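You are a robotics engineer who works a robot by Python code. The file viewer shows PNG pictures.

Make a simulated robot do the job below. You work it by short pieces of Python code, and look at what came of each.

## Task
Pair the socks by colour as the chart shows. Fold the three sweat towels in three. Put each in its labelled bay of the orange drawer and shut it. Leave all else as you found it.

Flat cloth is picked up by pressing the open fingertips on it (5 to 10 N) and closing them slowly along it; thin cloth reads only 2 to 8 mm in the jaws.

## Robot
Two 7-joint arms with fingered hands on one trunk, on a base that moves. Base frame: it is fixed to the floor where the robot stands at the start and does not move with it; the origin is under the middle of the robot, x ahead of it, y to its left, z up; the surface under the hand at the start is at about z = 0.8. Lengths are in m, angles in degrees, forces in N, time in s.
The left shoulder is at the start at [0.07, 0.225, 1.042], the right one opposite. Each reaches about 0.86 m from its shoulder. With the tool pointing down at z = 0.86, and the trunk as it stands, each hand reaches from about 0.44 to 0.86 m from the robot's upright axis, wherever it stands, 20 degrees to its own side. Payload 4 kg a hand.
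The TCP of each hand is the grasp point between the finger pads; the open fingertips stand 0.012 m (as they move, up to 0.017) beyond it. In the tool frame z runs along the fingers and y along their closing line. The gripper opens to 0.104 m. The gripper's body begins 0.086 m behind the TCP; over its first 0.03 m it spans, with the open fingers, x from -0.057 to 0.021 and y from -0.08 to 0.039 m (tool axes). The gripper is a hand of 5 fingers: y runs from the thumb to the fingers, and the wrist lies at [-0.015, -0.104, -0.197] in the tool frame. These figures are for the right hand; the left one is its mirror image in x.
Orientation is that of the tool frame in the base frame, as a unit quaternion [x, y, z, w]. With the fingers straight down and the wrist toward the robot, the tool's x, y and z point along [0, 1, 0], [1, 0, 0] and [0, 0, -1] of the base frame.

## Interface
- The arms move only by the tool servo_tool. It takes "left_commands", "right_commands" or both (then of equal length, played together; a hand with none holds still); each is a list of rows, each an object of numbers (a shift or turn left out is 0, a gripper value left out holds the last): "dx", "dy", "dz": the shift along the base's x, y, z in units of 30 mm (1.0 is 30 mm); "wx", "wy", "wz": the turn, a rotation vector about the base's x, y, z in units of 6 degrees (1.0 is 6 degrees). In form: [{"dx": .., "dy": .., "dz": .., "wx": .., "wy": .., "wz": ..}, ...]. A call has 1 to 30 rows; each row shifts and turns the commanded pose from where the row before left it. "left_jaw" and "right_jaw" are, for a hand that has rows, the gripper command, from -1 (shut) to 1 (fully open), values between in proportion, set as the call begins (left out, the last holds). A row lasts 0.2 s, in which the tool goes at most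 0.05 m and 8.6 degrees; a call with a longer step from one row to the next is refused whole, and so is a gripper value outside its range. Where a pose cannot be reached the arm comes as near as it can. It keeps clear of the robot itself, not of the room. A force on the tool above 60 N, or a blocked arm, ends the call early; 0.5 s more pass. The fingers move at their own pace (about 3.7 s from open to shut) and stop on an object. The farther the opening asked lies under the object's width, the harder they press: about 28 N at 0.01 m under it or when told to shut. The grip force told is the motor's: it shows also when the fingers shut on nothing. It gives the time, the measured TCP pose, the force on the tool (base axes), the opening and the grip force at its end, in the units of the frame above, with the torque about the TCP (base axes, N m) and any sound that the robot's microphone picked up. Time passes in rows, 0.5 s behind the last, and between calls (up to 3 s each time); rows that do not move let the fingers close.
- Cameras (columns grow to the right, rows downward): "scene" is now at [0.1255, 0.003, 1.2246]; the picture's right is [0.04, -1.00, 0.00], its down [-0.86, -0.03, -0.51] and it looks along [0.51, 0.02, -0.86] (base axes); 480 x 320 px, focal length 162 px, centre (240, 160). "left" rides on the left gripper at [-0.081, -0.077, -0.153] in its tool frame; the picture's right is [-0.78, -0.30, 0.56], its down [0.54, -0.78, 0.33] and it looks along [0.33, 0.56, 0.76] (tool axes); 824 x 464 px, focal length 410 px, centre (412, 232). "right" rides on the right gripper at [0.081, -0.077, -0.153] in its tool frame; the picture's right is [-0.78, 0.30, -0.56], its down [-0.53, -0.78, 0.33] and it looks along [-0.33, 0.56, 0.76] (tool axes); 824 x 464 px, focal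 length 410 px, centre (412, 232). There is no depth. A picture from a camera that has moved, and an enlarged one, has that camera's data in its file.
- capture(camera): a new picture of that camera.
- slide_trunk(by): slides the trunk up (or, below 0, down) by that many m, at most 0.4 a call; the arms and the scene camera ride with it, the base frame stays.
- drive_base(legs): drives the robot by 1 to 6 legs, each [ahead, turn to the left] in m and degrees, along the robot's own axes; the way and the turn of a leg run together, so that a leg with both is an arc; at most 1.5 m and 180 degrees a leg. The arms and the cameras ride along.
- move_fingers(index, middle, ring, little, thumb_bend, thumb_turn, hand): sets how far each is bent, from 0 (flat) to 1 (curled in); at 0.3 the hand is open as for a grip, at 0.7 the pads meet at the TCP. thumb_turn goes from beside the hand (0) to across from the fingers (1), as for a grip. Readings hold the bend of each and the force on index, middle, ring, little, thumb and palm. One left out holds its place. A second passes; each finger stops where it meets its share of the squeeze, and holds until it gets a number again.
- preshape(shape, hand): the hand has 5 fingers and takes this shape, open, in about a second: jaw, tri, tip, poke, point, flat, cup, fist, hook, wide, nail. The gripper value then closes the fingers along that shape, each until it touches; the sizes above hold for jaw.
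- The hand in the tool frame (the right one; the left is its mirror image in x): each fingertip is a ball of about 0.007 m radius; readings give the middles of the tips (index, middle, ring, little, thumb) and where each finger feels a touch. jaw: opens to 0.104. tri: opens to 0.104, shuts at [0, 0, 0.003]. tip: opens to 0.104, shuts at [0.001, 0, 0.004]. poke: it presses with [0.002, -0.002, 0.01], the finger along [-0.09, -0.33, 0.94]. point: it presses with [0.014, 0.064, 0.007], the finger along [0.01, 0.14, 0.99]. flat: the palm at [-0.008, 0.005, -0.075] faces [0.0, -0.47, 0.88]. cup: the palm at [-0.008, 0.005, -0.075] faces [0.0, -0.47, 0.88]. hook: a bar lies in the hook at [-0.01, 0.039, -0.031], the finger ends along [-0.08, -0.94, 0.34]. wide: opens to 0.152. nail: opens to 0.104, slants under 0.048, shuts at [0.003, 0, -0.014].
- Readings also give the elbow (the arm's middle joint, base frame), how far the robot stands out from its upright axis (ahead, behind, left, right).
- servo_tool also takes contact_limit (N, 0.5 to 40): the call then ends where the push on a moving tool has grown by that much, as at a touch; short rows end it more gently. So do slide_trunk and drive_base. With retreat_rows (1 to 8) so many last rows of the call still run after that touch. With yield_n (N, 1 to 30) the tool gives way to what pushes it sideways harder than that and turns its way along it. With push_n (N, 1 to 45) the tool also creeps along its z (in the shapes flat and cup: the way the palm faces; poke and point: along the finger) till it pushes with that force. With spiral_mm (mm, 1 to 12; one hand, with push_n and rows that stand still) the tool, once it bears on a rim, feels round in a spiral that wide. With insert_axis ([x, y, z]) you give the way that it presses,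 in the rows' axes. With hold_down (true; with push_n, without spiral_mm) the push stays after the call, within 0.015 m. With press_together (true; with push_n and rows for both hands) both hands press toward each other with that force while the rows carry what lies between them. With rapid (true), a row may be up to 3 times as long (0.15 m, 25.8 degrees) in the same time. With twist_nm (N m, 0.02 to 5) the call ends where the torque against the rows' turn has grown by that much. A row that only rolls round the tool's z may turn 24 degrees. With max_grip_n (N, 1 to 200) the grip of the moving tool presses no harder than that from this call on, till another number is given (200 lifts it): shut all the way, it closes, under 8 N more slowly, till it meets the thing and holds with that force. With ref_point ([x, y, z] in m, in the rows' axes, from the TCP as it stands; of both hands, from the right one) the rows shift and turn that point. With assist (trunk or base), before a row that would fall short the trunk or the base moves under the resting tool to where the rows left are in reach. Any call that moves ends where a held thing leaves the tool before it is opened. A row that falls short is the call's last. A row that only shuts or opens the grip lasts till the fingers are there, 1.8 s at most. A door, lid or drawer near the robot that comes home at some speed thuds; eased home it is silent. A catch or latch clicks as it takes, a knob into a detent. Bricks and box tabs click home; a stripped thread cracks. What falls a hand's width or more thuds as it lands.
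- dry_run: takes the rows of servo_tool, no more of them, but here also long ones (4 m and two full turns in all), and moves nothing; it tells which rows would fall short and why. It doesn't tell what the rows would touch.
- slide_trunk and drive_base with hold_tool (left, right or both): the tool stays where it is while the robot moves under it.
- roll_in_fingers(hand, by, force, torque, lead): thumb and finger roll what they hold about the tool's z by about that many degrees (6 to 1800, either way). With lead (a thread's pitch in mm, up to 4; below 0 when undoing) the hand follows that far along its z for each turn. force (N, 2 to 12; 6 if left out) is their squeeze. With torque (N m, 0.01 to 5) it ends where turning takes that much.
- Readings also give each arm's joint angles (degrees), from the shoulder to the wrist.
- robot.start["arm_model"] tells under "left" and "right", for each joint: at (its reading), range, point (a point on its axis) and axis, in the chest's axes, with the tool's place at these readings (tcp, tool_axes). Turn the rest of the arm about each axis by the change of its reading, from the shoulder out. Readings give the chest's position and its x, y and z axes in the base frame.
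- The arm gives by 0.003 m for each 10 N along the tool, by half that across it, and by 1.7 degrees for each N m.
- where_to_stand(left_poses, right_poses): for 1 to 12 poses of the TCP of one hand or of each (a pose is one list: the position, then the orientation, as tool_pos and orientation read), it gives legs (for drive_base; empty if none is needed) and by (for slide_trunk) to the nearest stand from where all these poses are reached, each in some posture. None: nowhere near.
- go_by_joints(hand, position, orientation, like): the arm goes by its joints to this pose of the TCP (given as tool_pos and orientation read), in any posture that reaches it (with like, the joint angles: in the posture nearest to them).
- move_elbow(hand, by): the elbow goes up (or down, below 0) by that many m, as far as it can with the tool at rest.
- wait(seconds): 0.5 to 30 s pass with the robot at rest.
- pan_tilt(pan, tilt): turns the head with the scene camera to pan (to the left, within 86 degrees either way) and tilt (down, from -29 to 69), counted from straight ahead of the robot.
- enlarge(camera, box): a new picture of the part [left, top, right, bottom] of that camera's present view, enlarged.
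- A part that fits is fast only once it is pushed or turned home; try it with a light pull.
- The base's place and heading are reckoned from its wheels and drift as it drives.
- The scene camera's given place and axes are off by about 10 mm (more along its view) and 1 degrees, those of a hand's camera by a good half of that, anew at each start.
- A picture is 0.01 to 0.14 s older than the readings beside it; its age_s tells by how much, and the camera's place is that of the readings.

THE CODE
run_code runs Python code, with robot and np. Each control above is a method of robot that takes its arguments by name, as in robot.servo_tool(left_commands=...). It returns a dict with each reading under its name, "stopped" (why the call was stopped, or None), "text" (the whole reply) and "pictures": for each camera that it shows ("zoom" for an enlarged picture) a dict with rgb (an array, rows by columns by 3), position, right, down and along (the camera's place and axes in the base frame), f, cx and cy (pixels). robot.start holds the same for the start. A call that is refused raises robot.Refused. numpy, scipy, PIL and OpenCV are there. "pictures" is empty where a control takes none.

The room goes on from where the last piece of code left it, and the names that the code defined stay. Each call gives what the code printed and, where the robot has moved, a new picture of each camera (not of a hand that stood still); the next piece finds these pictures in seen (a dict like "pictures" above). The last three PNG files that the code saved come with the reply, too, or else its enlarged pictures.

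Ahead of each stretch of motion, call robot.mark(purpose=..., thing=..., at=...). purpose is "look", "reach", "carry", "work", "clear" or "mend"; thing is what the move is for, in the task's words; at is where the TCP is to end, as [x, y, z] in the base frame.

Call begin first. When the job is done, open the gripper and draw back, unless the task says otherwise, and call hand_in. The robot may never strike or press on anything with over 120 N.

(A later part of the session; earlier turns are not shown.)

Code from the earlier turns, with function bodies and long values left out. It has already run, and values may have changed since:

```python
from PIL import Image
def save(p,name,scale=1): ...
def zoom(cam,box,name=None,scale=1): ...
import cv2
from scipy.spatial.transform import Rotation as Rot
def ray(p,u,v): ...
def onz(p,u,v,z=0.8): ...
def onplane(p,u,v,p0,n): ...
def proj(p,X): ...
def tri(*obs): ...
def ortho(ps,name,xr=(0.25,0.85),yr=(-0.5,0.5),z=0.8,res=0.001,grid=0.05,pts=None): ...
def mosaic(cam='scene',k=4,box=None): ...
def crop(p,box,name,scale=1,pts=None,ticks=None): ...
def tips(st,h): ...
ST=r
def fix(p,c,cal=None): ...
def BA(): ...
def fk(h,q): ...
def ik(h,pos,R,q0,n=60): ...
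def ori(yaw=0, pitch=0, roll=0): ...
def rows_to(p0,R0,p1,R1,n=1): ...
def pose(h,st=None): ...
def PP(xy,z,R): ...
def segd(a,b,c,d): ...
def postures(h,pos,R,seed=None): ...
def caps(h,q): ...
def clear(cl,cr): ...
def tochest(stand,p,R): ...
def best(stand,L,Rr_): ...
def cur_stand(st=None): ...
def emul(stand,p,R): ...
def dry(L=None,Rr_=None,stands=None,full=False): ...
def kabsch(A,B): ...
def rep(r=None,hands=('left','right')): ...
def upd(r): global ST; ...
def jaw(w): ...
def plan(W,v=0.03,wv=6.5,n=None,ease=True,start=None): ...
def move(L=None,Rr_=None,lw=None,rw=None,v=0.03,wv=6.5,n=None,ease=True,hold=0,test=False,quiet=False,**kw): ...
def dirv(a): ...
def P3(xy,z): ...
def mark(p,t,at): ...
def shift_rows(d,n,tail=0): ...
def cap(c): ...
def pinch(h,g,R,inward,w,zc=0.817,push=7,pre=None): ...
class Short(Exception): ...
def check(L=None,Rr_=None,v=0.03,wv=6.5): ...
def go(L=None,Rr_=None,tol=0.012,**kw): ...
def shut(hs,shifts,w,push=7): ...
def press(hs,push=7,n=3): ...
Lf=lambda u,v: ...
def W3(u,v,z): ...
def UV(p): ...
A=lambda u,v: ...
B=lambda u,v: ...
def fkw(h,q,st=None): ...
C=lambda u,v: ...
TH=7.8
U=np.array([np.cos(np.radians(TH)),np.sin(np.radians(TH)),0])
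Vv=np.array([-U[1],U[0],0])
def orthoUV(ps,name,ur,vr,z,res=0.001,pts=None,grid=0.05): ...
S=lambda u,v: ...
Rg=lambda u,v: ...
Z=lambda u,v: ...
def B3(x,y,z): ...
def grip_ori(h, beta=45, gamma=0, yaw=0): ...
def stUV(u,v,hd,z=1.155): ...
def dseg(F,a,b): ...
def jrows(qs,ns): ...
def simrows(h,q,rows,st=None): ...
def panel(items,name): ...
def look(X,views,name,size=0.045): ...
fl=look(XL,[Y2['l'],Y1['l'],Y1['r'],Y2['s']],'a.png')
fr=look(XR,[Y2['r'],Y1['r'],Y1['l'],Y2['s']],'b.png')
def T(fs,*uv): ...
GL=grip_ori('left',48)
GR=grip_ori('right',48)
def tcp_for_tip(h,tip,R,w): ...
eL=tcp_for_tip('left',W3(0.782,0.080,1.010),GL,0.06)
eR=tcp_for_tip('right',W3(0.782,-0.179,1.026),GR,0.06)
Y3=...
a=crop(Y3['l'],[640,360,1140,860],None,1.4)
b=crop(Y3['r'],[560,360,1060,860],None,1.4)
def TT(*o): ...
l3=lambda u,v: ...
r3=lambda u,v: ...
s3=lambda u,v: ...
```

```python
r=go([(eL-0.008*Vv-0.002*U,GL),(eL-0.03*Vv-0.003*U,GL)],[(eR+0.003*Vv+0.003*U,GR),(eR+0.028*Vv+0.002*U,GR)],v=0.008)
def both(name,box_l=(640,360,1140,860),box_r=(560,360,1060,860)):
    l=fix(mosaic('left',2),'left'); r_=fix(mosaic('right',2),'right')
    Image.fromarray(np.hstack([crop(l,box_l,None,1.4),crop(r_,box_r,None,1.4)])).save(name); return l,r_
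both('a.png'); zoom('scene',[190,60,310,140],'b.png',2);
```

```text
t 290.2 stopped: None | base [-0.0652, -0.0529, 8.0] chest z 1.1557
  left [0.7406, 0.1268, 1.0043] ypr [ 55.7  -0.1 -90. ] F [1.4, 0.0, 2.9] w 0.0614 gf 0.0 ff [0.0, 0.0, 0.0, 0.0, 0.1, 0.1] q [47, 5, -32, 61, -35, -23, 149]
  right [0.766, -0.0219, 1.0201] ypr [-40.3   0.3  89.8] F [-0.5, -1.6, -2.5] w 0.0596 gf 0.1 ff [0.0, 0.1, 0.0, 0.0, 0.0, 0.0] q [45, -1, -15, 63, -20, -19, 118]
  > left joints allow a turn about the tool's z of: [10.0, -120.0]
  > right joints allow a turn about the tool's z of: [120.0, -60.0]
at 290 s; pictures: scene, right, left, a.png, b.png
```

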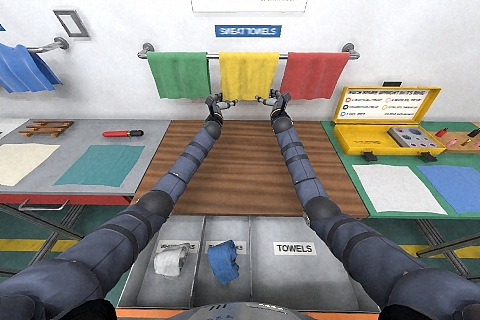

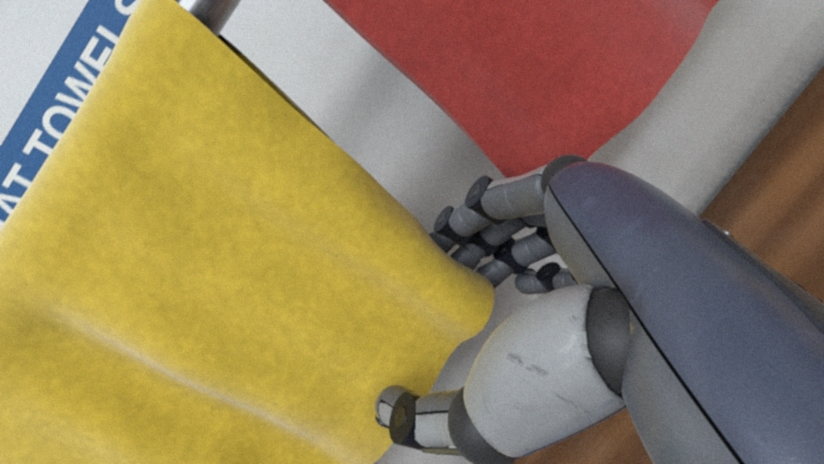

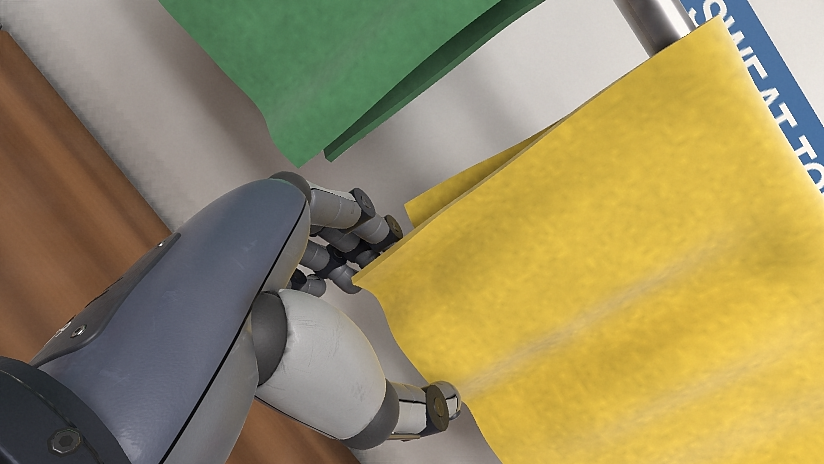

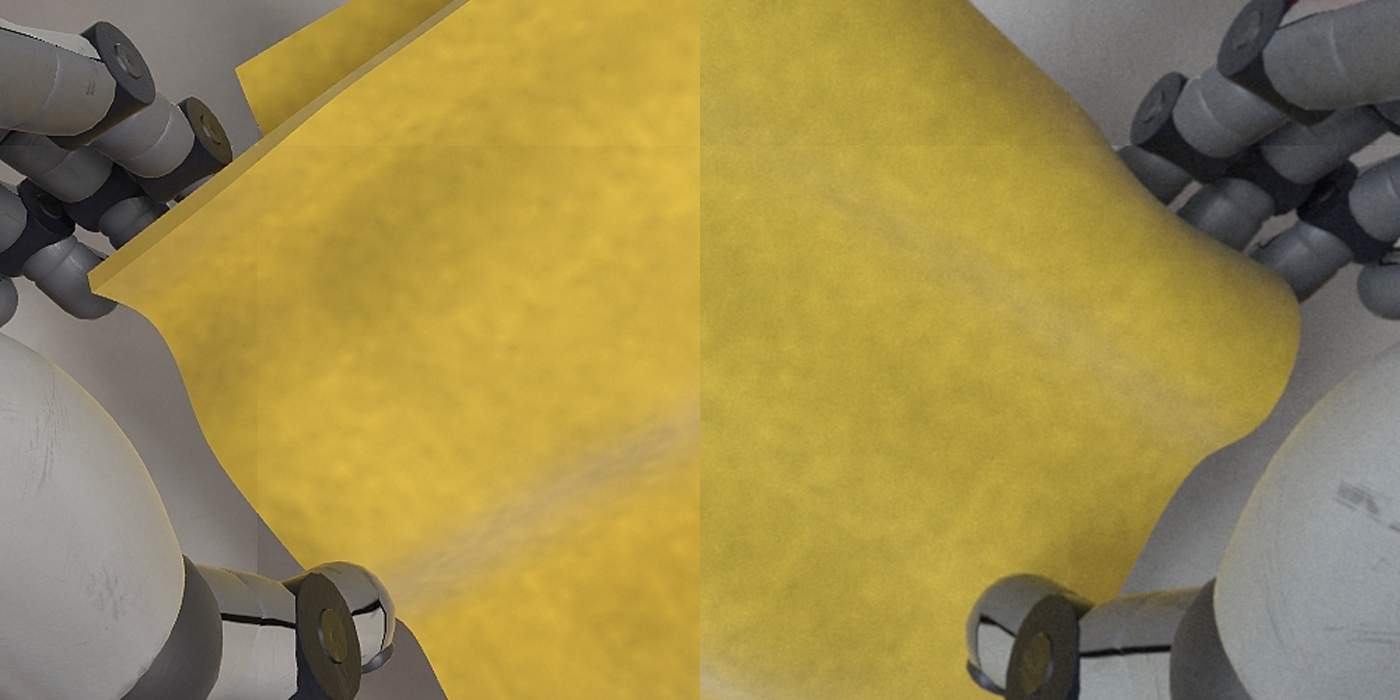

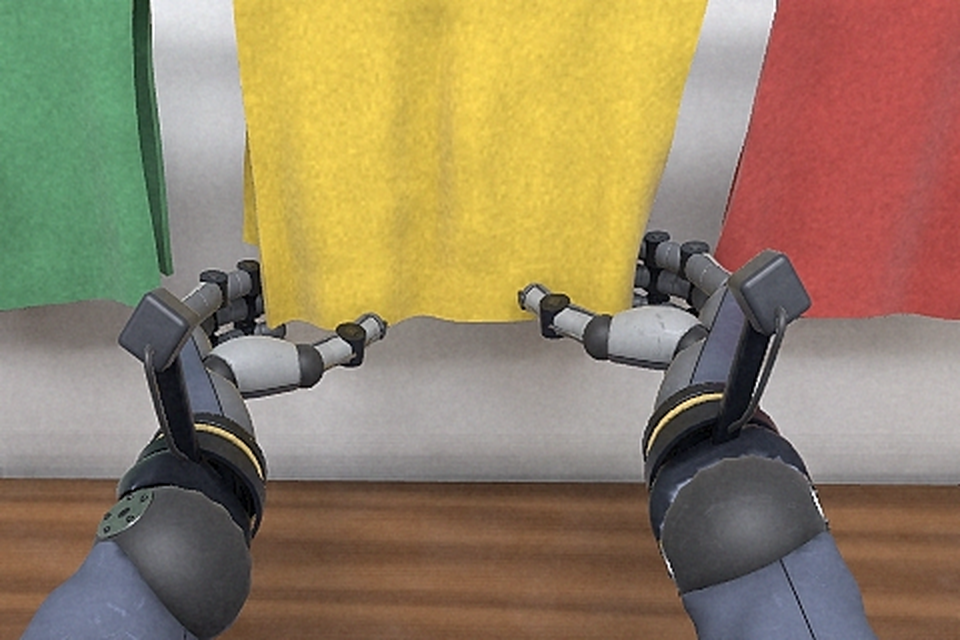

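```python
pL,_=pose('left'); pR,_=pose('right')
gL=pL+0.016*Vv+0.008*U; gR=pR-0.010*Vv-0.001*U
r=go([(gL,GL)],[(gR,GR)],lw=0.0,rw=0.0,n=11,ease=False,hold=3)
mark('carry','yellow towel',W3(0.16,-0.305,0.72))
r=go([(gL-0.06*U+[0,0,0.018],GL)],[(gR-0.06*U+[0,0,0.01],GR)],v=0.015)
print(UV(r['left_tool_pos']),UV(r['right_tool_pos']))
both('a.png',(560,200,1160,860),(480,200,1080,860)); zoom('scene',[190,50,310,130],'b.png',2);
```

```text
t 293.7 stopped: None | base [-0.0652, -0.0529, 8.0] chest z 1.1557
  left [0.7466, 0.1425, 1.0046] ypr [ 56.1  -0.  -90. ] F [1.1, -4.4, 4.2] w 0.0 gf 28.1 ff [0.0, 0.0, 0.1, 0.1, 0.0, 0.1] q [48, 5, -31, 59, -35, -21, 149]
  right [0.765, -0.031, 1.0195] ypr [-40.2  -0.2  90.1] F [-1.5, 1.0, -1.3] w 0.0 gf 28.0 ff [0.0, 0.0, 0.1, 0.0, 0.1, 0.0] q [44, 0, -15, 64, -18, -19, 118]
  > left joints allow a turn about the tool's z of: [0.0, -120.0]
  > right joints allow a turn about the tool's z of: [120.0, -70.0]
t 295.9 stopped: None | base [-0.0652, -0.0529, 8.0] chest z 1.1552
  left [0.6866, 0.1351, 1.0226] ypr [ 55.5  -0.  -89.9] F [1.1, -3.4, 2.3] w 0.0 gf 28.0 ff [0.1, 0.1, 0.0, 0.1, 0.0, 0.0] q [42, 13, -35, 81, -25, -33, 143]
  right [0.7073, -0.0392, 1.0304] ypr [-40.1  -0.3  90. ] F [-1.8, 2.7, -3.1] w 0.0 gf 27.9 ff [0.0, 0.1, 0.0, 0.0, 0.0, 0.1] q [36, 4, -18, 83, -15, -29, 117]
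  > left joints allow a turn about the tool's z of: [20.0, -160.0]
  > right joints allow a turn about the tool's z of: [170.0, -320.0]
[0.6986 0.0407 1.0226] [ 0.6954 -0.1348  1.0304]
at 296 s; pictures: scene, right, left, a.png, b.png
```

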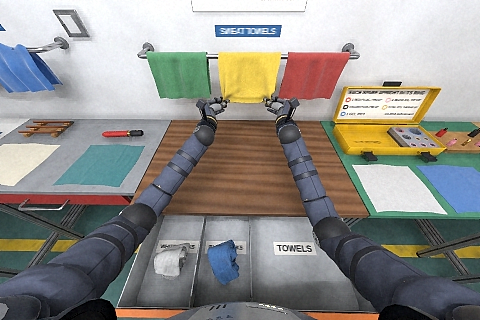

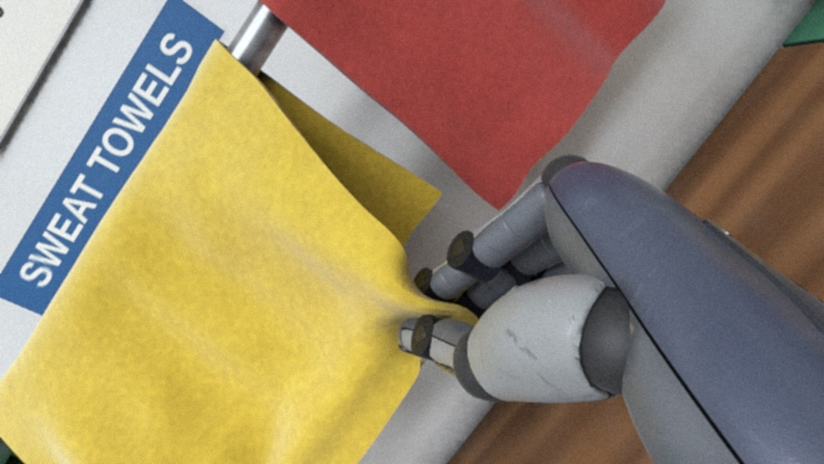

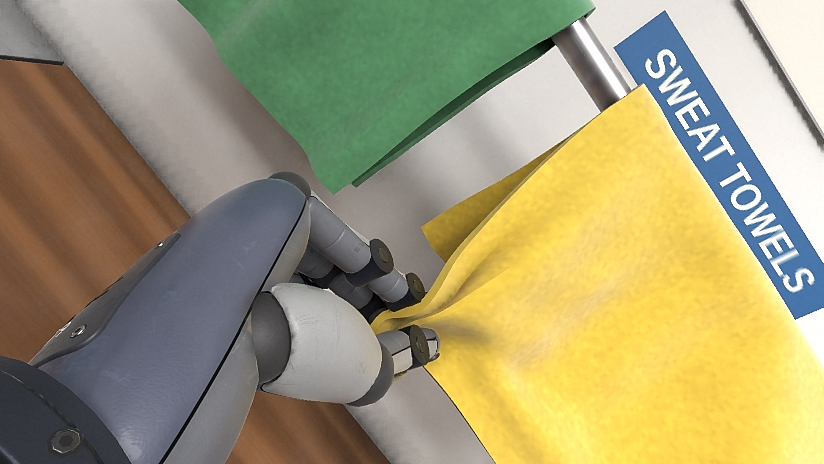

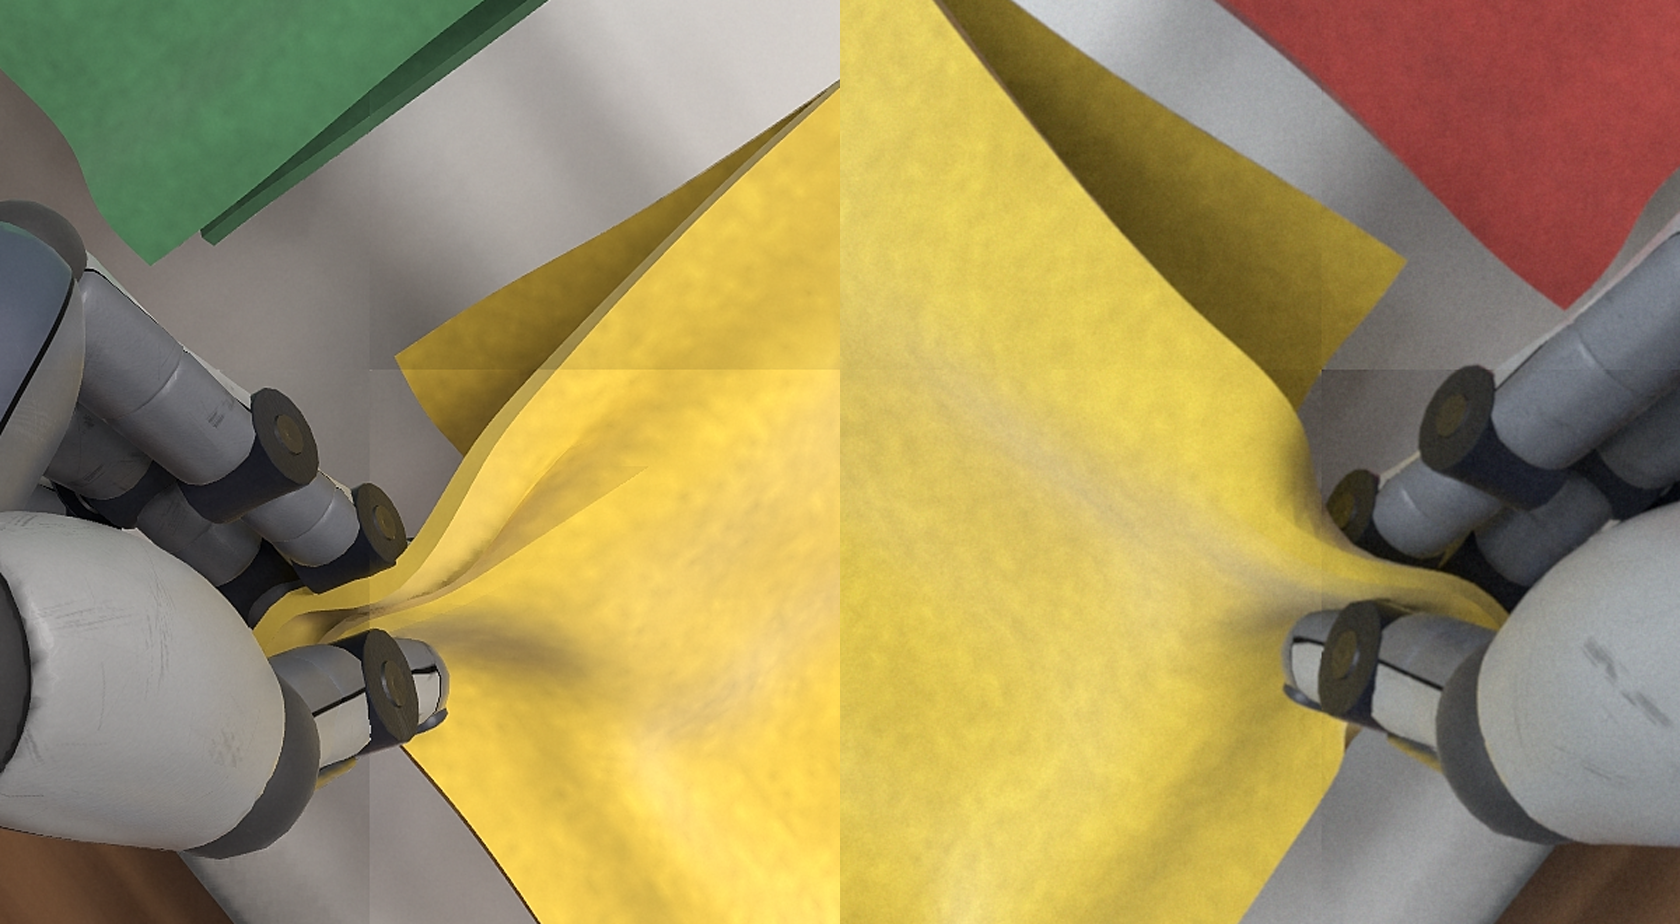

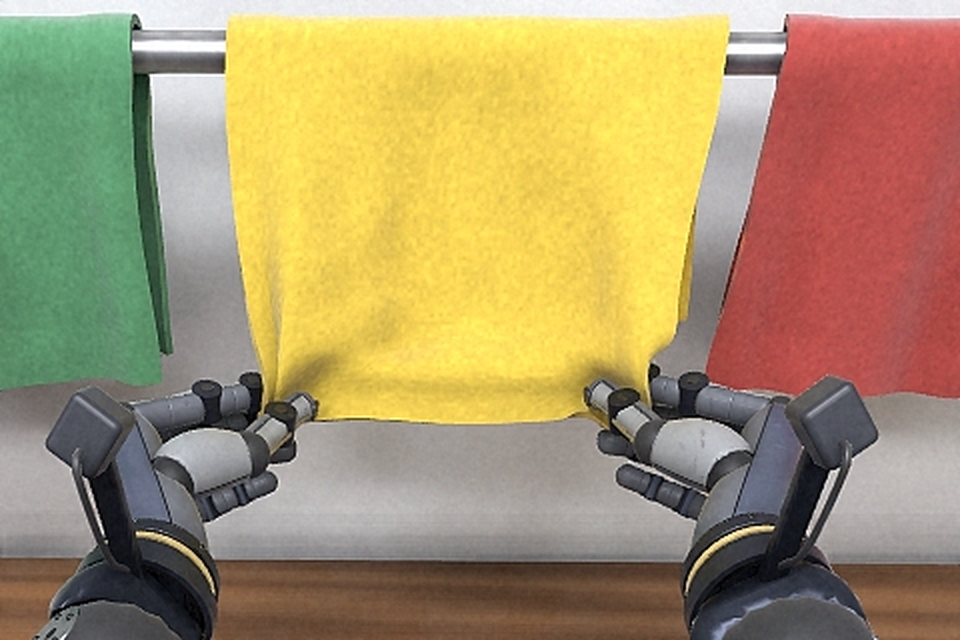

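```python
def pair(u,vc,z,sep,beta,gamma,yaw=0):
    c=W3(u,vc,z); e=Rot.from_euler('z',yaw,degrees=True).apply(Vv)
    return (c+e*sep/2,grip_ori('left',beta,gamma,yaw)),(c-e*sep/2,grip_ori('right',beta,gamma,yaw))
def gop(poses,**kw):
    P=[pair(*a) for a in poses]; return go([p[0] for p in P],[p[1] for p in P],**kw)
sep=0.171
r=gop([(0.62,-0.047,1.08,sep,48,12),(0.53,-0.047,1.15,sep,50,22),(0.46,-0.047,1.19,sep,50,28)],v=0.02,hold=4)
zoom('scene',[150,20,350,240],'b.png',2);
```

```text
t 300.2 stopped: None | base [-0.0652, -0.0529, 8.0] chest z 1.1546
  left [0.4498, 0.1018, 1.1897] ypr [ 61.5 -17.3 -67.8] F [1.4, -4.2, 1.9] w 0.0 gf 28.1 ff [0.0, 0.0, 0.0, 0.0, 0.0, 0.1] q [71, 25, -41, 130, 29, -115, 146]
  right [0.4729, -0.0704, 1.1901] ypr [-45.5 -17.3  68.2] F [-2.4, 0.8, -3.6] w 0.0 gf 28.1 ff [0.1, 0.1, 0.0, 0.0, 0.1, 0.0] q [68, 26, -37, 132, 29, -115, 142]
  > left joints allow a turn about the tool's z of: [360.0, -20.0]
  > right joints allow a turn about the tool's z of: [20.0, -360.0]
at 301 s; pictures: scene, right, left, b.png
```

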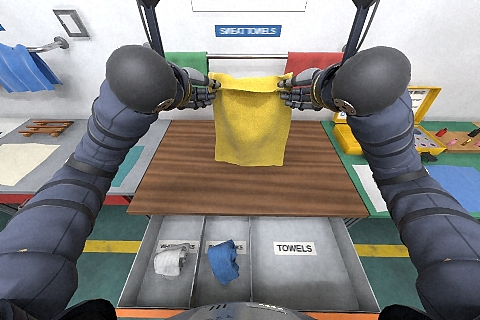

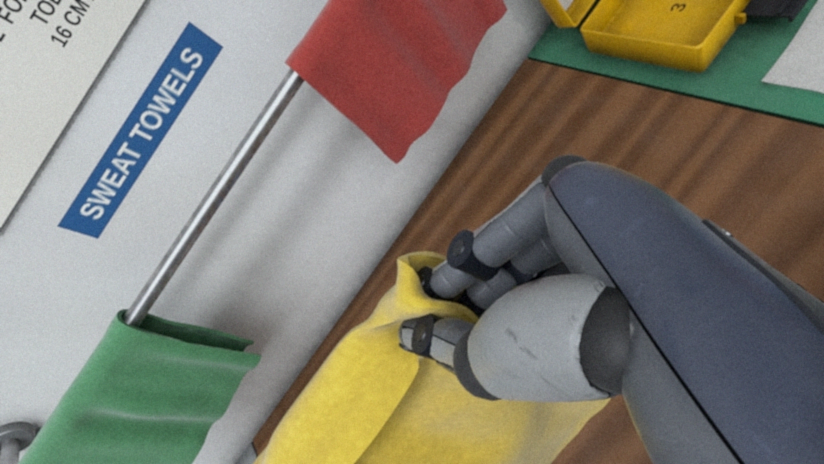

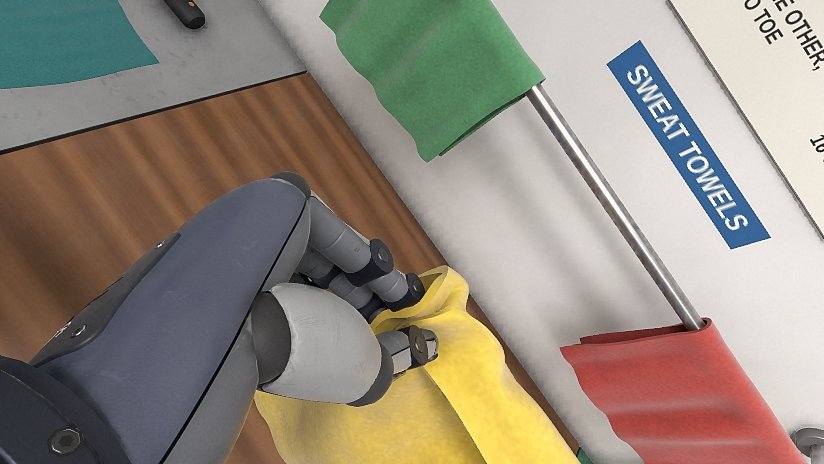

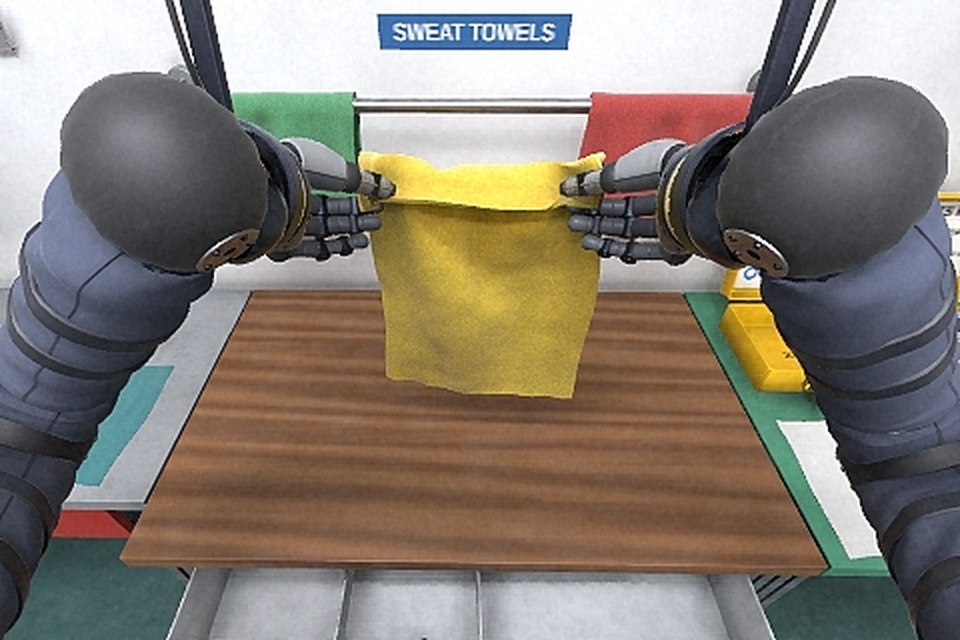

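```python
import inspect
rep()
ps={c:cap(c) for c in ['scene','left','right']}
from PIL import Image
for c in ps:
    Image.fromarray(ps[c]['rgb']).resize((ps[c]['rgb'].shape[1]*(2 if c=='scene' else 1),ps[c]['rgb'].shape[0]*(2 if c=='scene' else 1))).save(f'now_{c}.png')
```

```text
t 300.2 stopped: None | base [-0.0652, -0.0529, 8.0] chest z 1.1546
  left [0.4498, 0.1018, 1.1897] ypr [ 61.5 -17.3 -67.8] F [1.4, -4.2, 1.9] w 0.0 gf 28.1 ff [0.0, 0.0, 0.0, 0.0, 0.0, 0.1] q [71, 25, -41, 130, 29, -115, 146]
  right [0.4729, -0.0704, 1.1901] ypr [-45.5 -17.3  68.2] F [-2.4, 0.8, -3.6] w 0.0 gf 28.1 ff [0.1, 0.1, 0.0, 0.0, 0.1, 0.0] q [68, 26, -37, 132, 29, -115, 142]
  > left joints allow a turn about the tool's z of: [360.0, -20.0]
  > right joints allow a turn about the tool's z of: [20.0, -360.0]
at 305 s; pictures: now_scene.png, now_left.png, now_right.png
```

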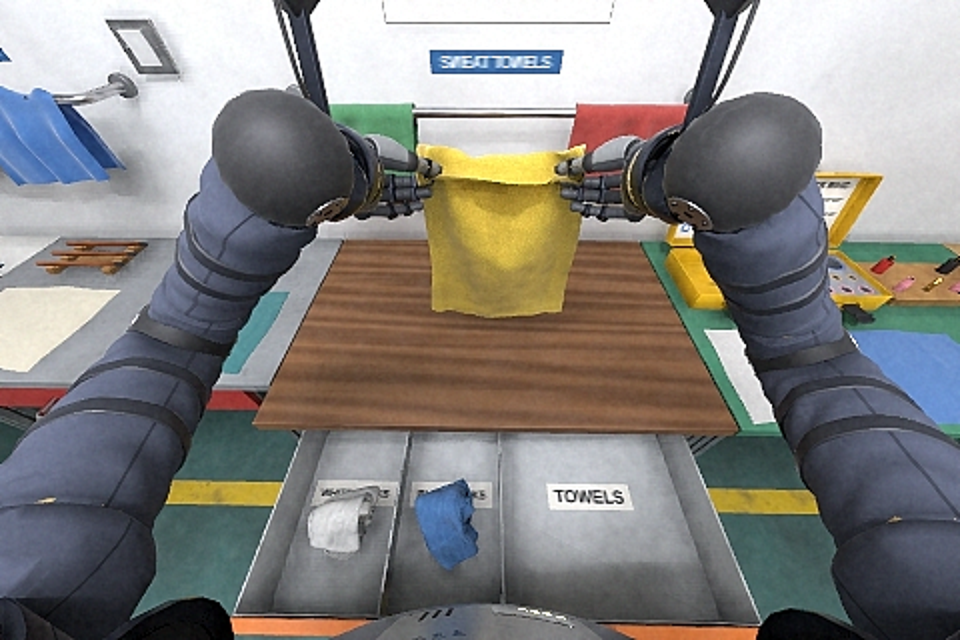

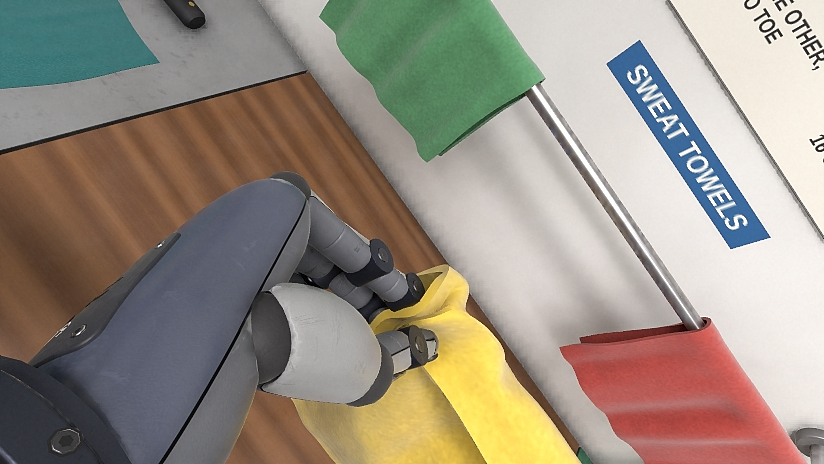

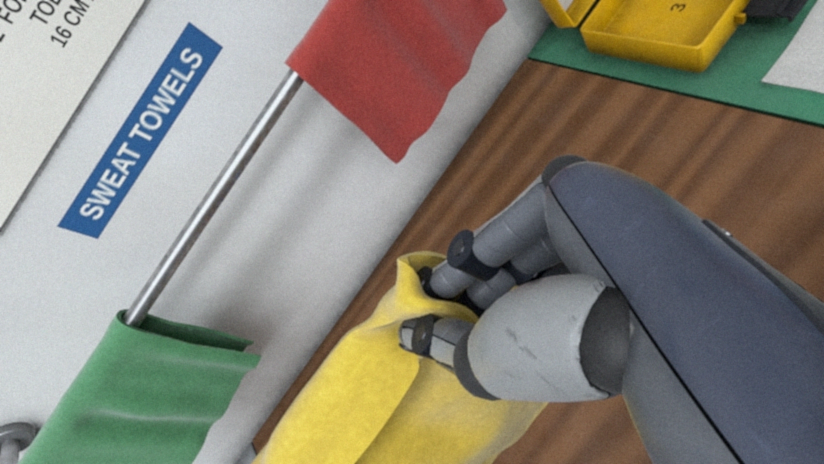

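```python
S=fix(mosaic('scene',4,(190,60,300,170)),'scene')
Image.fromarray(S['rgb'][240:680,780:1240]).resize((920,880),Image.LANCZOS).save('a.png')
print(UV(S['position']), S['f'])
Lp=cap('left');Rp=cap('right')
for h in ('left','right'): print(h,[UV(t).round(3).tolist() for t in tips(ST,h)])
```

```text
[ 0.0573 -0.0321  1.3596] 648.5
left [[0.466, 0.038, 1.193], [0.457, 0.039, 1.176], [0.448, 0.039, 1.166], [0.433, 0.05, 1.156], [0.455, 0.028, 1.191]]
right [[0.468, -0.134, 1.193], [0.454, -0.133, 1.179], [0.446, -0.134, 1.166], [0.431, -0.144, 1.157], [0.458, -0.126, 1.191]]
at 305 s; pictures: a.png
```

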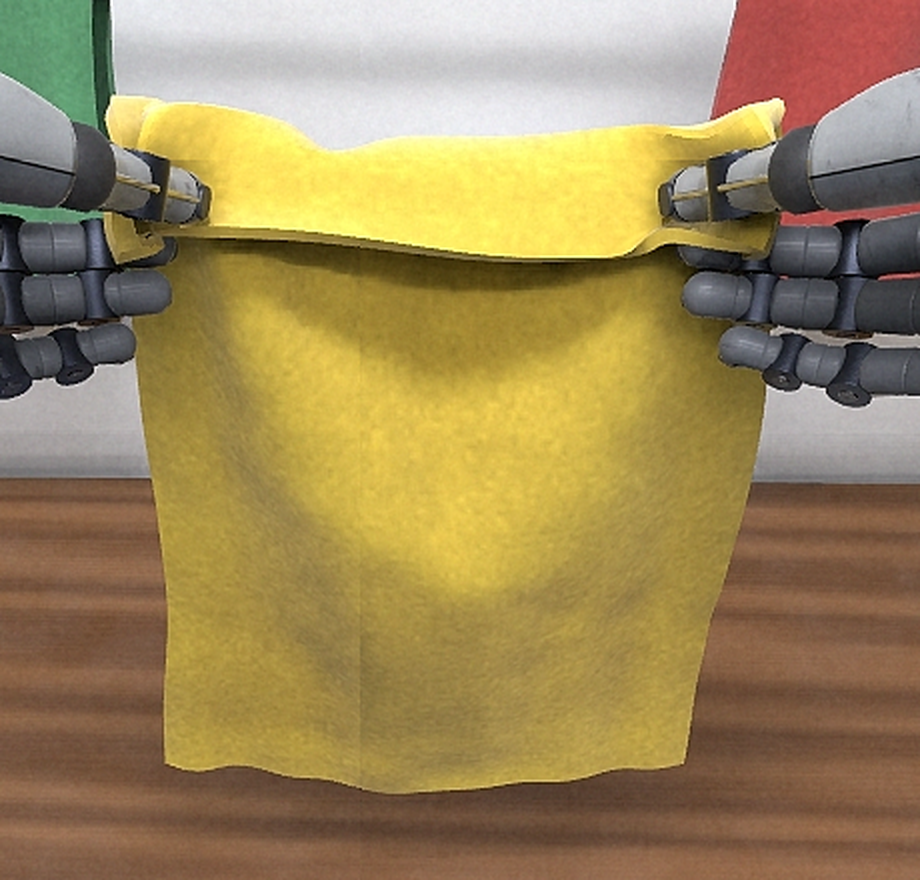

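```python
def onu(p,px,py,u):
    o,d=ray(p,px,py); o=UV(o); d=UV(d); return o+d*(u-o[0])/d[0]
for u in (0.46,0.475,0.49,0.505):
    a=onu(S,780+82.5,240+382.5,u); b=onu(S,780+342.5,240+381.5,u); c=onu(S,780+200,240+396,u)
    print(u,a.round(3),b.round(3),c.round(3),np.linalg.norm(a-b).round(3))
def simpath(poses,st,q0=None,sep=0.171,vc=-0.21,show=True):
    res={}
    for k,h in enumerate(('left','right')):
        q=np.array((q0 or {}).get(h,ST[h+'_joint_angles'] if h+'_joint_angles' in ST else None),float)
        p,R,_=fkw(h,q,st); out=[]
        for a in poses:
            p1,R1=pair(*a)[k]
            n=int(np.ceil(max(np.linalg.norm(p1-p)/0.02,np.degrees((R1*R.inv()).magnitude())/4)))
            qs=simrows(h,q,rows_to(p,R,p1,R1,n),st); q=qs[-1]
            pp,RR,P=fkw(h,q,st); out.append((q,np.linalg.norm(pp-p1),np.degrees((RR*R1.inv()).magnitude()),P)); p,R=p1,R1
        res[h]=out
    if show:
        for i,a in enumerate(poses):
            print(np.round(a,3).tolist(),' | '.join('%s e%.3f %.0f'%(res[h][i][0].astype(int).tolist(),res[h][i][1],res[h][i][2]) for h in res))
    return res
print([k for k in ST if 'joint' in k])
```

```text
0.46 [0.46  0.062 0.936] [ 0.46  -0.171  0.941] [ 0.46  -0.044  0.919] 0.233
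0.475 [0.475 0.066 0.92 ] [ 0.475 -0.176  0.925] [ 0.475 -0.044  0.903] 0.242
0.49 [0.49  0.069 0.904] [ 0.49  -0.181  0.909] [ 0.49  -0.045  0.886] 0.251
0.505 [0.505 0.073 0.888] [ 0.505 -0.186  0.894] [ 0.505 -0.045  0.87 ] 0.259
['left_joint angles', 'right_joint angles', "left joints allow a turn about the tool's z of", "right joints allow a turn about the tool's z of"]
at 305 s; pictures: none, as the robot has not moved
```

```python
Q0={h:np.array(ST[h+'_joint angles'],float) for h in ('left','right')}
def after_drive(st,h):
    return fkw(h,Q0[h],st)
for su,hd,z in [(-0.27,-10,1.155),(-0.30,-10,1.155),(-0.30,-14,1.155),(-0.27,-14,1.10)]:
    st=stUV(su,-0.044+0.02*(-hd/10),hd,z)
    print('stand',su,hd,z,'hands after drive',[UV(after_drive(st,h)[0]).round(3).tolist() for h in Q0])
    vc=-0.21;sep=0.171
    simpath([(0.235,vc,1.10,sep,50,32),(0.245,vc,0.96,sep,50,42),(0.11,vc,0.825,sep,50,50),(0.235,vc,0.73,sep,50,65),(0.165,vc,0.715,sep,50,72)],st,Q0)
```

```text
stand -0.27 -10 1.155 hands after drive [[0.266, -0.039, 1.191], [0.235, -0.209, 1.191]]
[0.235, -0.21, 1.1, 0.171, 50.0, 32.0] [75, 18, -68, 126, 23, -113, 170] e0.010 6 | [45, 49, -24, 132, 44, -85, 129] e0.003 1
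[0.245, -0.21, 0.96, 0.171, 50.0, 42.0] [58, 21, -72, 121, 15, -101, 170] e0.007 7 | [31, 48, -31, 126, 36, -76, 127] e0.008 1
[0.11, -0.21, 0.825, 0.171, 50.0, 50.0] [28, 17, -77, 126, -9, -103, 170] e0.006 7 | [-2, 61, -30, 137, 21, -61, 138] e0.011 1
[0.235, -0.21, 0.73, 0.171, 50.0, 65.0] [34, 18, -64, 98, 17, -79, 160] e0.011 8 | [24, 39, -42, 100, 36, -69, 118] e0.012 1
[0.165, -0.21, 0.715, 0.171, 50.0, 72.0] [29, 18, -65, 105, 19, -84, 164] e0.019 9 | [18, 44, -42, 108, 38, -73, 122] e0.012 1
stand -0.3 -10 1.155 hands after drive [[0.236, -0.039, 1.191], [0.205, -0.209, 1.191]]
[0.235, -0.21, 1.1, 0.171, 50.0, 32.0] [76, 17, -68, 120, 24, -113, 170] e0.008 2 | [48, 46, -27, 126, 42, -84, 127] e0.002 1
[0.245, -0.21, 0.96, 0.171, 50.0, 42.0] [60, 20, -71, 115, 18, -102, 170] e0.009 2 | [36, 45, -33, 119, 36, -75, 125] e0.004 1
[0.11, -0.21, 0.825, 0.171, 50.0, 50.0] [31, 16, -74, 122, -4, -105, 170] e0.005 3 | [6, 58, -32, 132, 24, -62, 136] e0.013 2
[0.235, -0.21, 0.73, 0.171, 50.0, 65.0] [37, 15, -62, 91, 19, -82, 157] e0.005 4 | [30, 36, -43, 93, 36, -68, 117] e0.013 2
[0.165, -0.21, 0.715, 0.171, 50.0, 72.0] [32, 16, -63, 98, 21, -88, 161] e0.007 3 | [24, 42, -43, 102, 39, -74, 121] e0.010 1
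stand -0.3 -14 1.155 hands after drive [[0.234, -0.068, 1.191], [0.191, -0.236, 1.191]]
[0.235, -0.21, 1.1, 0.171, 50.0, 32.0] [75, 21, -67, 123, 24, -113, 170] e0.008 5 | [50, 41, -30, 122, 42, -83, 124] e0.007 1
[0.245, -0.21, 0.96, 0.171, 50.0, 42.0] [58, 24, -69, 118, 17, -101, 170] e0.007 5 | [39, 40, -36, 115, 37, -75, 122] e0.005 1
[0.11, -0.21, 0.825, 0.171, 50.0, 50.0] [28, 19, -72, 124, -6, -104, 170] e0.010 5 | [11, 54, -36, 128, 28, -64, 130] e0.008 2
[0.235, -0.21, 0.73, 0.171, 50.0, 65.0] [34, 19, -60, 94, 18, -81, 158] e0.007 5 | [33, 31, -46, 87, 38, -69, 113] e0.011 2
[0.165, -0.21, 0.715, 0.171, 50.0, 72.0] [29, 19, -61, 101, 20, -86, 162] e0.007 6 | [27, 37, -46, 97, 40, -75, 117] e0.011 2
stand -0.27 -14 1.1 hands after drive [[0.264, -0.068, 1.136], [0.221, -0.236, 1.136]]
[0.235, -0.21, 1.1, 0.171, 50.0, 32.0] [85, 23, -65, 125, 36, -113, 170] e0.019 9 | [56, 40, -24, 126, 48, -93, 124] e0.002 1
[0.245, -0.21, 0.96, 0.171, 50.0, 42.0] [66, 26, -68, 124, 27, -104, 170] e0.015 9 | [41, 41, -29, 123, 42, -84, 122] e0.005 1
[0.11, -0.21, 0.825, 0.171, 50.0, 50.0] [35, 19, -73, 133, 1, -111, 170] e0.014 10 | [6, 57, -24, 139, 33, -70, 130] e0.005 1
[0.235, -0.21, 0.73, 0.171, 50.0, 65.0] [37, 24, -60, 105, 24, -85, 158] e0.016 10 | [30, 35, -39, 102, 38, -78, 115] e0.004 1
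[0.165, -0.21, 0.715, 0.171, 50.0, 72.0] [32, 24, -61, 112, 26, -90, 163] e0.016 10 | [24, 41, -38, 111, 41, -83, 119] e0.008 2
at 305 s; pictures: none, as the robot has not moved
```

```python
print({k:v for k,v in ST.items() if 'stand' in k or 'robot' in k})
for su,sv,hd,z,b in [(-0.30,-0.04,-10,1.155,40),(-0.30,-0.12,-5,1.155,42),(-0.30,-0.16,0,1.155,44),(-0.30,-0.19,0,1.155,46)]:
    st=stUV(su,sv,hd,z)
    print('stand',su,sv,hd,z,'hands after drive',[UV(after_drive(st,h)[0]).round(3).tolist() for h in Q0])
    vc=-0.21;sep=0.171
    simpath([(0.235,vc,1.10,sep,b,32),(0.245,vc,0.96,sep,b,42),(0.11,vc,0.825,sep,b,50),(0.235,vc,0.73,sep,b,65),(0.165,vc,0.715,sep,b,72)],st,Q0)
```

```text
{'robot x, y, heading': [-0.0652, -0.0529, 8.0], 'stands out': [0.55, 0.27, 0.43, 0.43]}
stand -0.3 -0.04 -10 1.155 hands after drive [[0.236, -0.055, 1.191], [0.205, -0.225, 1.191]]
[0.235, -0.21, 1.1, 0.171, 40.0, 32.0] [64, 20, -56, 126, 19, -108, 159] e0.006 1 | [43, 44, -21, 123, 51, -78, 119] e0.006 1
[0.245, -0.21, 0.96, 0.171, 40.0, 42.0] [50, 24, -61, 120, 15, -94, 162] e0.004 0 | [31, 43, -27, 116, 46, -70, 115] e0.011 1
[0.11, -0.21, 0.825, 0.171, 40.0, 50.0] [27, 23, -72, 127, -4, -94, 170] e0.008 1 | [-1, 54, -24, 128, 37, -55, 121] e0.009 1
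[0.235, -0.21, 0.73, 0.171, 40.0, 65.0] [34, 22, -62, 95, 23, -72, 158] e0.011 2 | [26, 33, -37, 89, 47, -65, 105] e0.013 1
[0.165, -0.21, 0.715, 0.171, 40.0, 72.0] [29, 23, -63, 102, 24, -77, 162] e0.010 1 | [19, 39, -37, 98, 49, -70, 110] e0.015 2
stand -0.3 -0.12 -5 1.155 hands after drive [[0.235, -0.088, 1.191], [0.22, -0.261, 1.191]]
[0.235, -0.21, 1.1, 0.171, 42.0, 32.0] [62, 26, -51, 131, 24, -105, 155] e0.004 0 | [47, 40, -28, 131, 40, -87, 133] e0.005 1
[0.245, -0.21, 0.96, 0.171, 42.0, 42.0] [48, 30, -57, 125, 19, -92, 157] e0.005 0 | [33, 41, -33, 124, 34, -76, 131] e0.005 1
[0.11, -0.21, 0.825, 0.171, 42.0, 50.0] [28, 33, -72, 134, 0, -91, 169] e0.009 1 | [3, 51, -35, 136, 19, -64, 140] e0.008 2
[0.235, -0.21, 0.73, 0.171, 42.0, 65.0] [37, 29, -65, 100, 27, -71, 155] e0.004 0 | [25, 34, -43, 98, 38, -66, 123] e0.012 2
[0.165, -0.21, 0.715, 0.171, 42.0, 72.0] [32, 31, -66, 108, 29, -76, 159] e0.006 1 | [19, 39, -43, 107, 40, -71, 128] e0.009 2
stand -0.3 -0.16 0 1.155 hands after drive [[0.23, -0.081, 1.191], [0.23, -0.255, 1.191]]
[0.235, -0.21, 1.1, 0.171, 44.0, 32.0] [62, 27, -50, 130, 25, -102, 152] e0.009 1 | [49, 41, -32, 135, 34, -95, 140] e0.006 1
[0.245, -0.21, 0.96, 0.171, 44.0, 42.0] [48, 31, -56, 124, 20, -90, 154] e0.012 2 | [34, 43, -38, 128, 27, -82, 140] e0.008 1
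[0.11, -0.21, 0.825, 0.171, 44.0, 50.0] [28, 37, -69, 134, 2, -88, 165] e0.017 2 | [7, 51, -45, 138, 8, -73, 151] e0.008 2
[0.235, -0.21, 0.73, 0.171, 44.0, 65.0] [38, 29, -64, 98, 27, -72, 151] e0.023 3 | [26, 37, -48, 101, 31, -69, 133] e0.010 3
[0.165, -0.21, 0.715, 0.171, 44.0, 72.0] [33, 32, -65, 107, 29, -78, 155] e0.021 3 | [20, 41, -49, 109, 33, -74, 137] e0.017 3
stand -0.3 -0.19 0 1.155 hands after drive [[0.23, -0.111, 1.191], [0.23, -0.285, 1.191]]
[0.235, -0.21, 1.1, 0.171, 46.0, 32.0] [60, 31, -48, 132, 27, -102, 150] e0.004 1 | [54, 35, -39, 134, 29, -100, 144] e0.003 0
[0.245, -0.21, 0.96, 0.171, 46.0, 42.0] [46, 34, -54, 125, 22, -89, 151] e0.006 1 | [39, 38, -45, 127, 23, -87, 145] e0.008 1
[0.11, -0.21, 0.825, 0.171, 46.0, 50.0] [25, 40, -66, 135, 4, -86, 162] e0.006 1 | [15, 45, -55, 137, 5, -81, 156] e0.008 1
[0.235, -0.21, 0.73, 0.171, 46.0, 65.0] [36, 30, -62, 98, 29, -71, 147] e0.007 1 | [30, 33, -53, 100, 29, -72, 140] e0.006 1
[0.165, -0.21, 0.715, 0.171, 46.0, 72.0] [31, 33, -63, 106, 31, -76, 151] e0.009 1 | [25, 36, -54, 108, 31, -77, 144] e0.008 1
at 305 s; pictures: none, as the robot has not moved
```

```python
mark('carry','yellow sweat towel',W3(0.24,-0.21,1.0))
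r=upd(robot.drive_base(legs=[[-0.11,40],[-0.145,-45]]))
rep(r); st=cur_stand(); print(UV([st[0],st[1],0]),st[2]-TH,[UV(pose(h)[0]).round(3) for h in ('left','right')])
P=[pair(*a) for a in [(0.235,-0.205,1.10,0.171,43,34),(0.24,-0.21,1.0,0.171,42,44)]]
print(check([p[0] for p in P],[p[1] for p in P]))
```

```text
t 309.9 stopped: None | base [-0.2945, -0.1592, 1.8] chest z 1.1546
  left [0.2358, -0.0652, 1.1899] ypr [ 55.5 -17.3 -67.9] F [1.1, -4.0, 2.8] w 0.0 gf 28.0 ff [0.0, 0.1, 0.1, 0.1, 0.0, 0.0] q [71, 25, -41, 130, 29, -115, 146]
  right [0.2417, -0.2388, 1.1896] ypr [-51.6 -17.6  67.8] F [-1.3, 2.3, -3.3] w 0.0 gf 28.3 ff [0.0, 0.1, 0.1, 0.0, 0.0, 0.0] q [68, 26, -37, 131, 29, -115, 142]
[-0.3134 -0.1178  0.    ] -6.0 [array([ 0.225, -0.097,  1.19 ]), array([ 0.207, -0.269,  1.19 ])]
(True, 'every row is in reach')
at 310 s; pictures: scene, right, left
```

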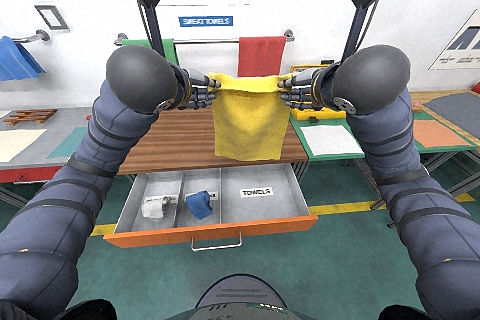

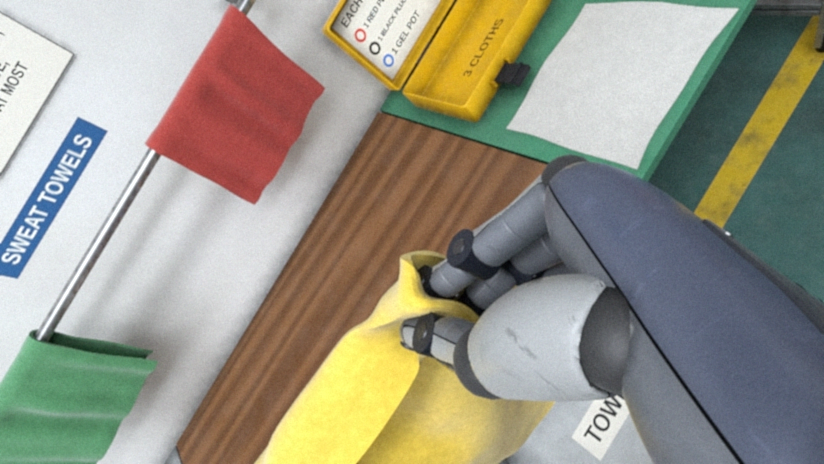

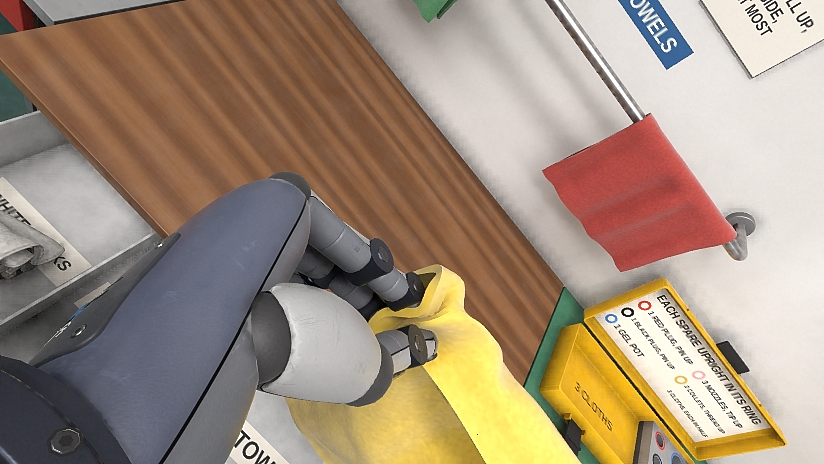

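```python
def overlay(p,polys,name,box=None,scale=1):
    im=np.ascontiguousarray(np.asarray(p['rgb']).astype(np.uint8)).copy()
    if box is None: box=(0,0,im.shape[1],im.shape[0])
    im=cv2.resize(im[box[1]:box[3],box[0]:box[2]],None,fx=scale,fy=scale,interpolation=cv2.INTER_CUBIC)
    for pl,col in polys:
        q=(proj(p,np.array([W3(*a) for a in pl]))-box[:2])*scale
        cv2.polylines(im,[np.round(q*16).astype(np.int32)],False,col,1,cv2.LINE_AA,4)
    Image.fromarray(im).save(name)
BAY=[([(0.30,0.385,0.801),(0.30,-0.485,0.801)],(255,0,255)),([(0.045,-0.417,0.656),(0.365,-0.417,0.656),(0.365,-0.07,0.656),(0.045,-0.07,0.656)],(0,255,0)),([(0.045,0.31,0.772),(0.045,-0.417,0.772)],(0,255,255)),([(0.045,-0.417,0.76),(0.3,-0.417,0.76)],(255,0,0)),([(0.045,-0.068,0.715),(0.36,-0.068,0.715)],(255,0,0))]
S=fix(mosaic('scene',4,(100,60,330,260)),'scene')
overlay(S,BAY,'a.png',(400,260,1400,1060))
```

```text
at 313 s; pictures: a.png
```

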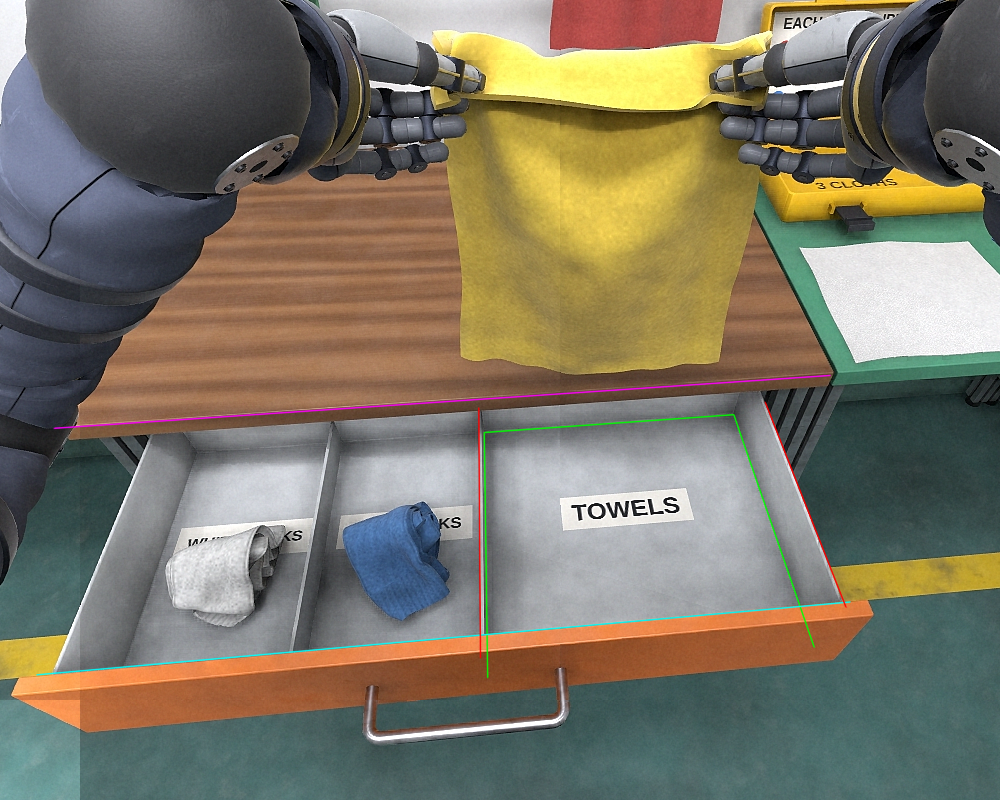

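```python
r=gop([(0.235,-0.208,1.10,0.171,44,34),(0.243,-0.215,0.995,0.171,42,44)],v=0.025)
S=fix(mosaic('scene',4,(190,90,330,240)),'scene')
overlay(S,BAY,'a.png',(760,400,1320,960),1.6)
```

```text
t 315.5 stopped: None | base [-0.2945, -0.1592, 1.9] chest z 1.1553
  left [0.2589, -0.0943, 0.9947] ypr [ 59.1 -31.2 -57. ] F [0.9, -3.7, 3.3] w 0.0 gf 27.7 ff [0.0, 0.0, 0.0, 0.0, 0.0, 0.1] q [49, 27, -49, 124, 23, -98, 151]
  right [0.2819, -0.2638, 0.9948] ypr [-43.5 -31.1  57.1] F [-1.4, -1.6, -1.6] w 0.0 gf 27.9 ff [0.0, 0.0, 0.0, 0.0, 0.1, 0.1] q [39, 37, -31, 121, 39, -84, 128]
  > left joints allow a turn about the tool's z of: [120.0, -40.0]
  > right joints allow a turn about the tool's z of: [70.0, -360.0]
at 316 s; pictures: scene, right, left, a.png
```

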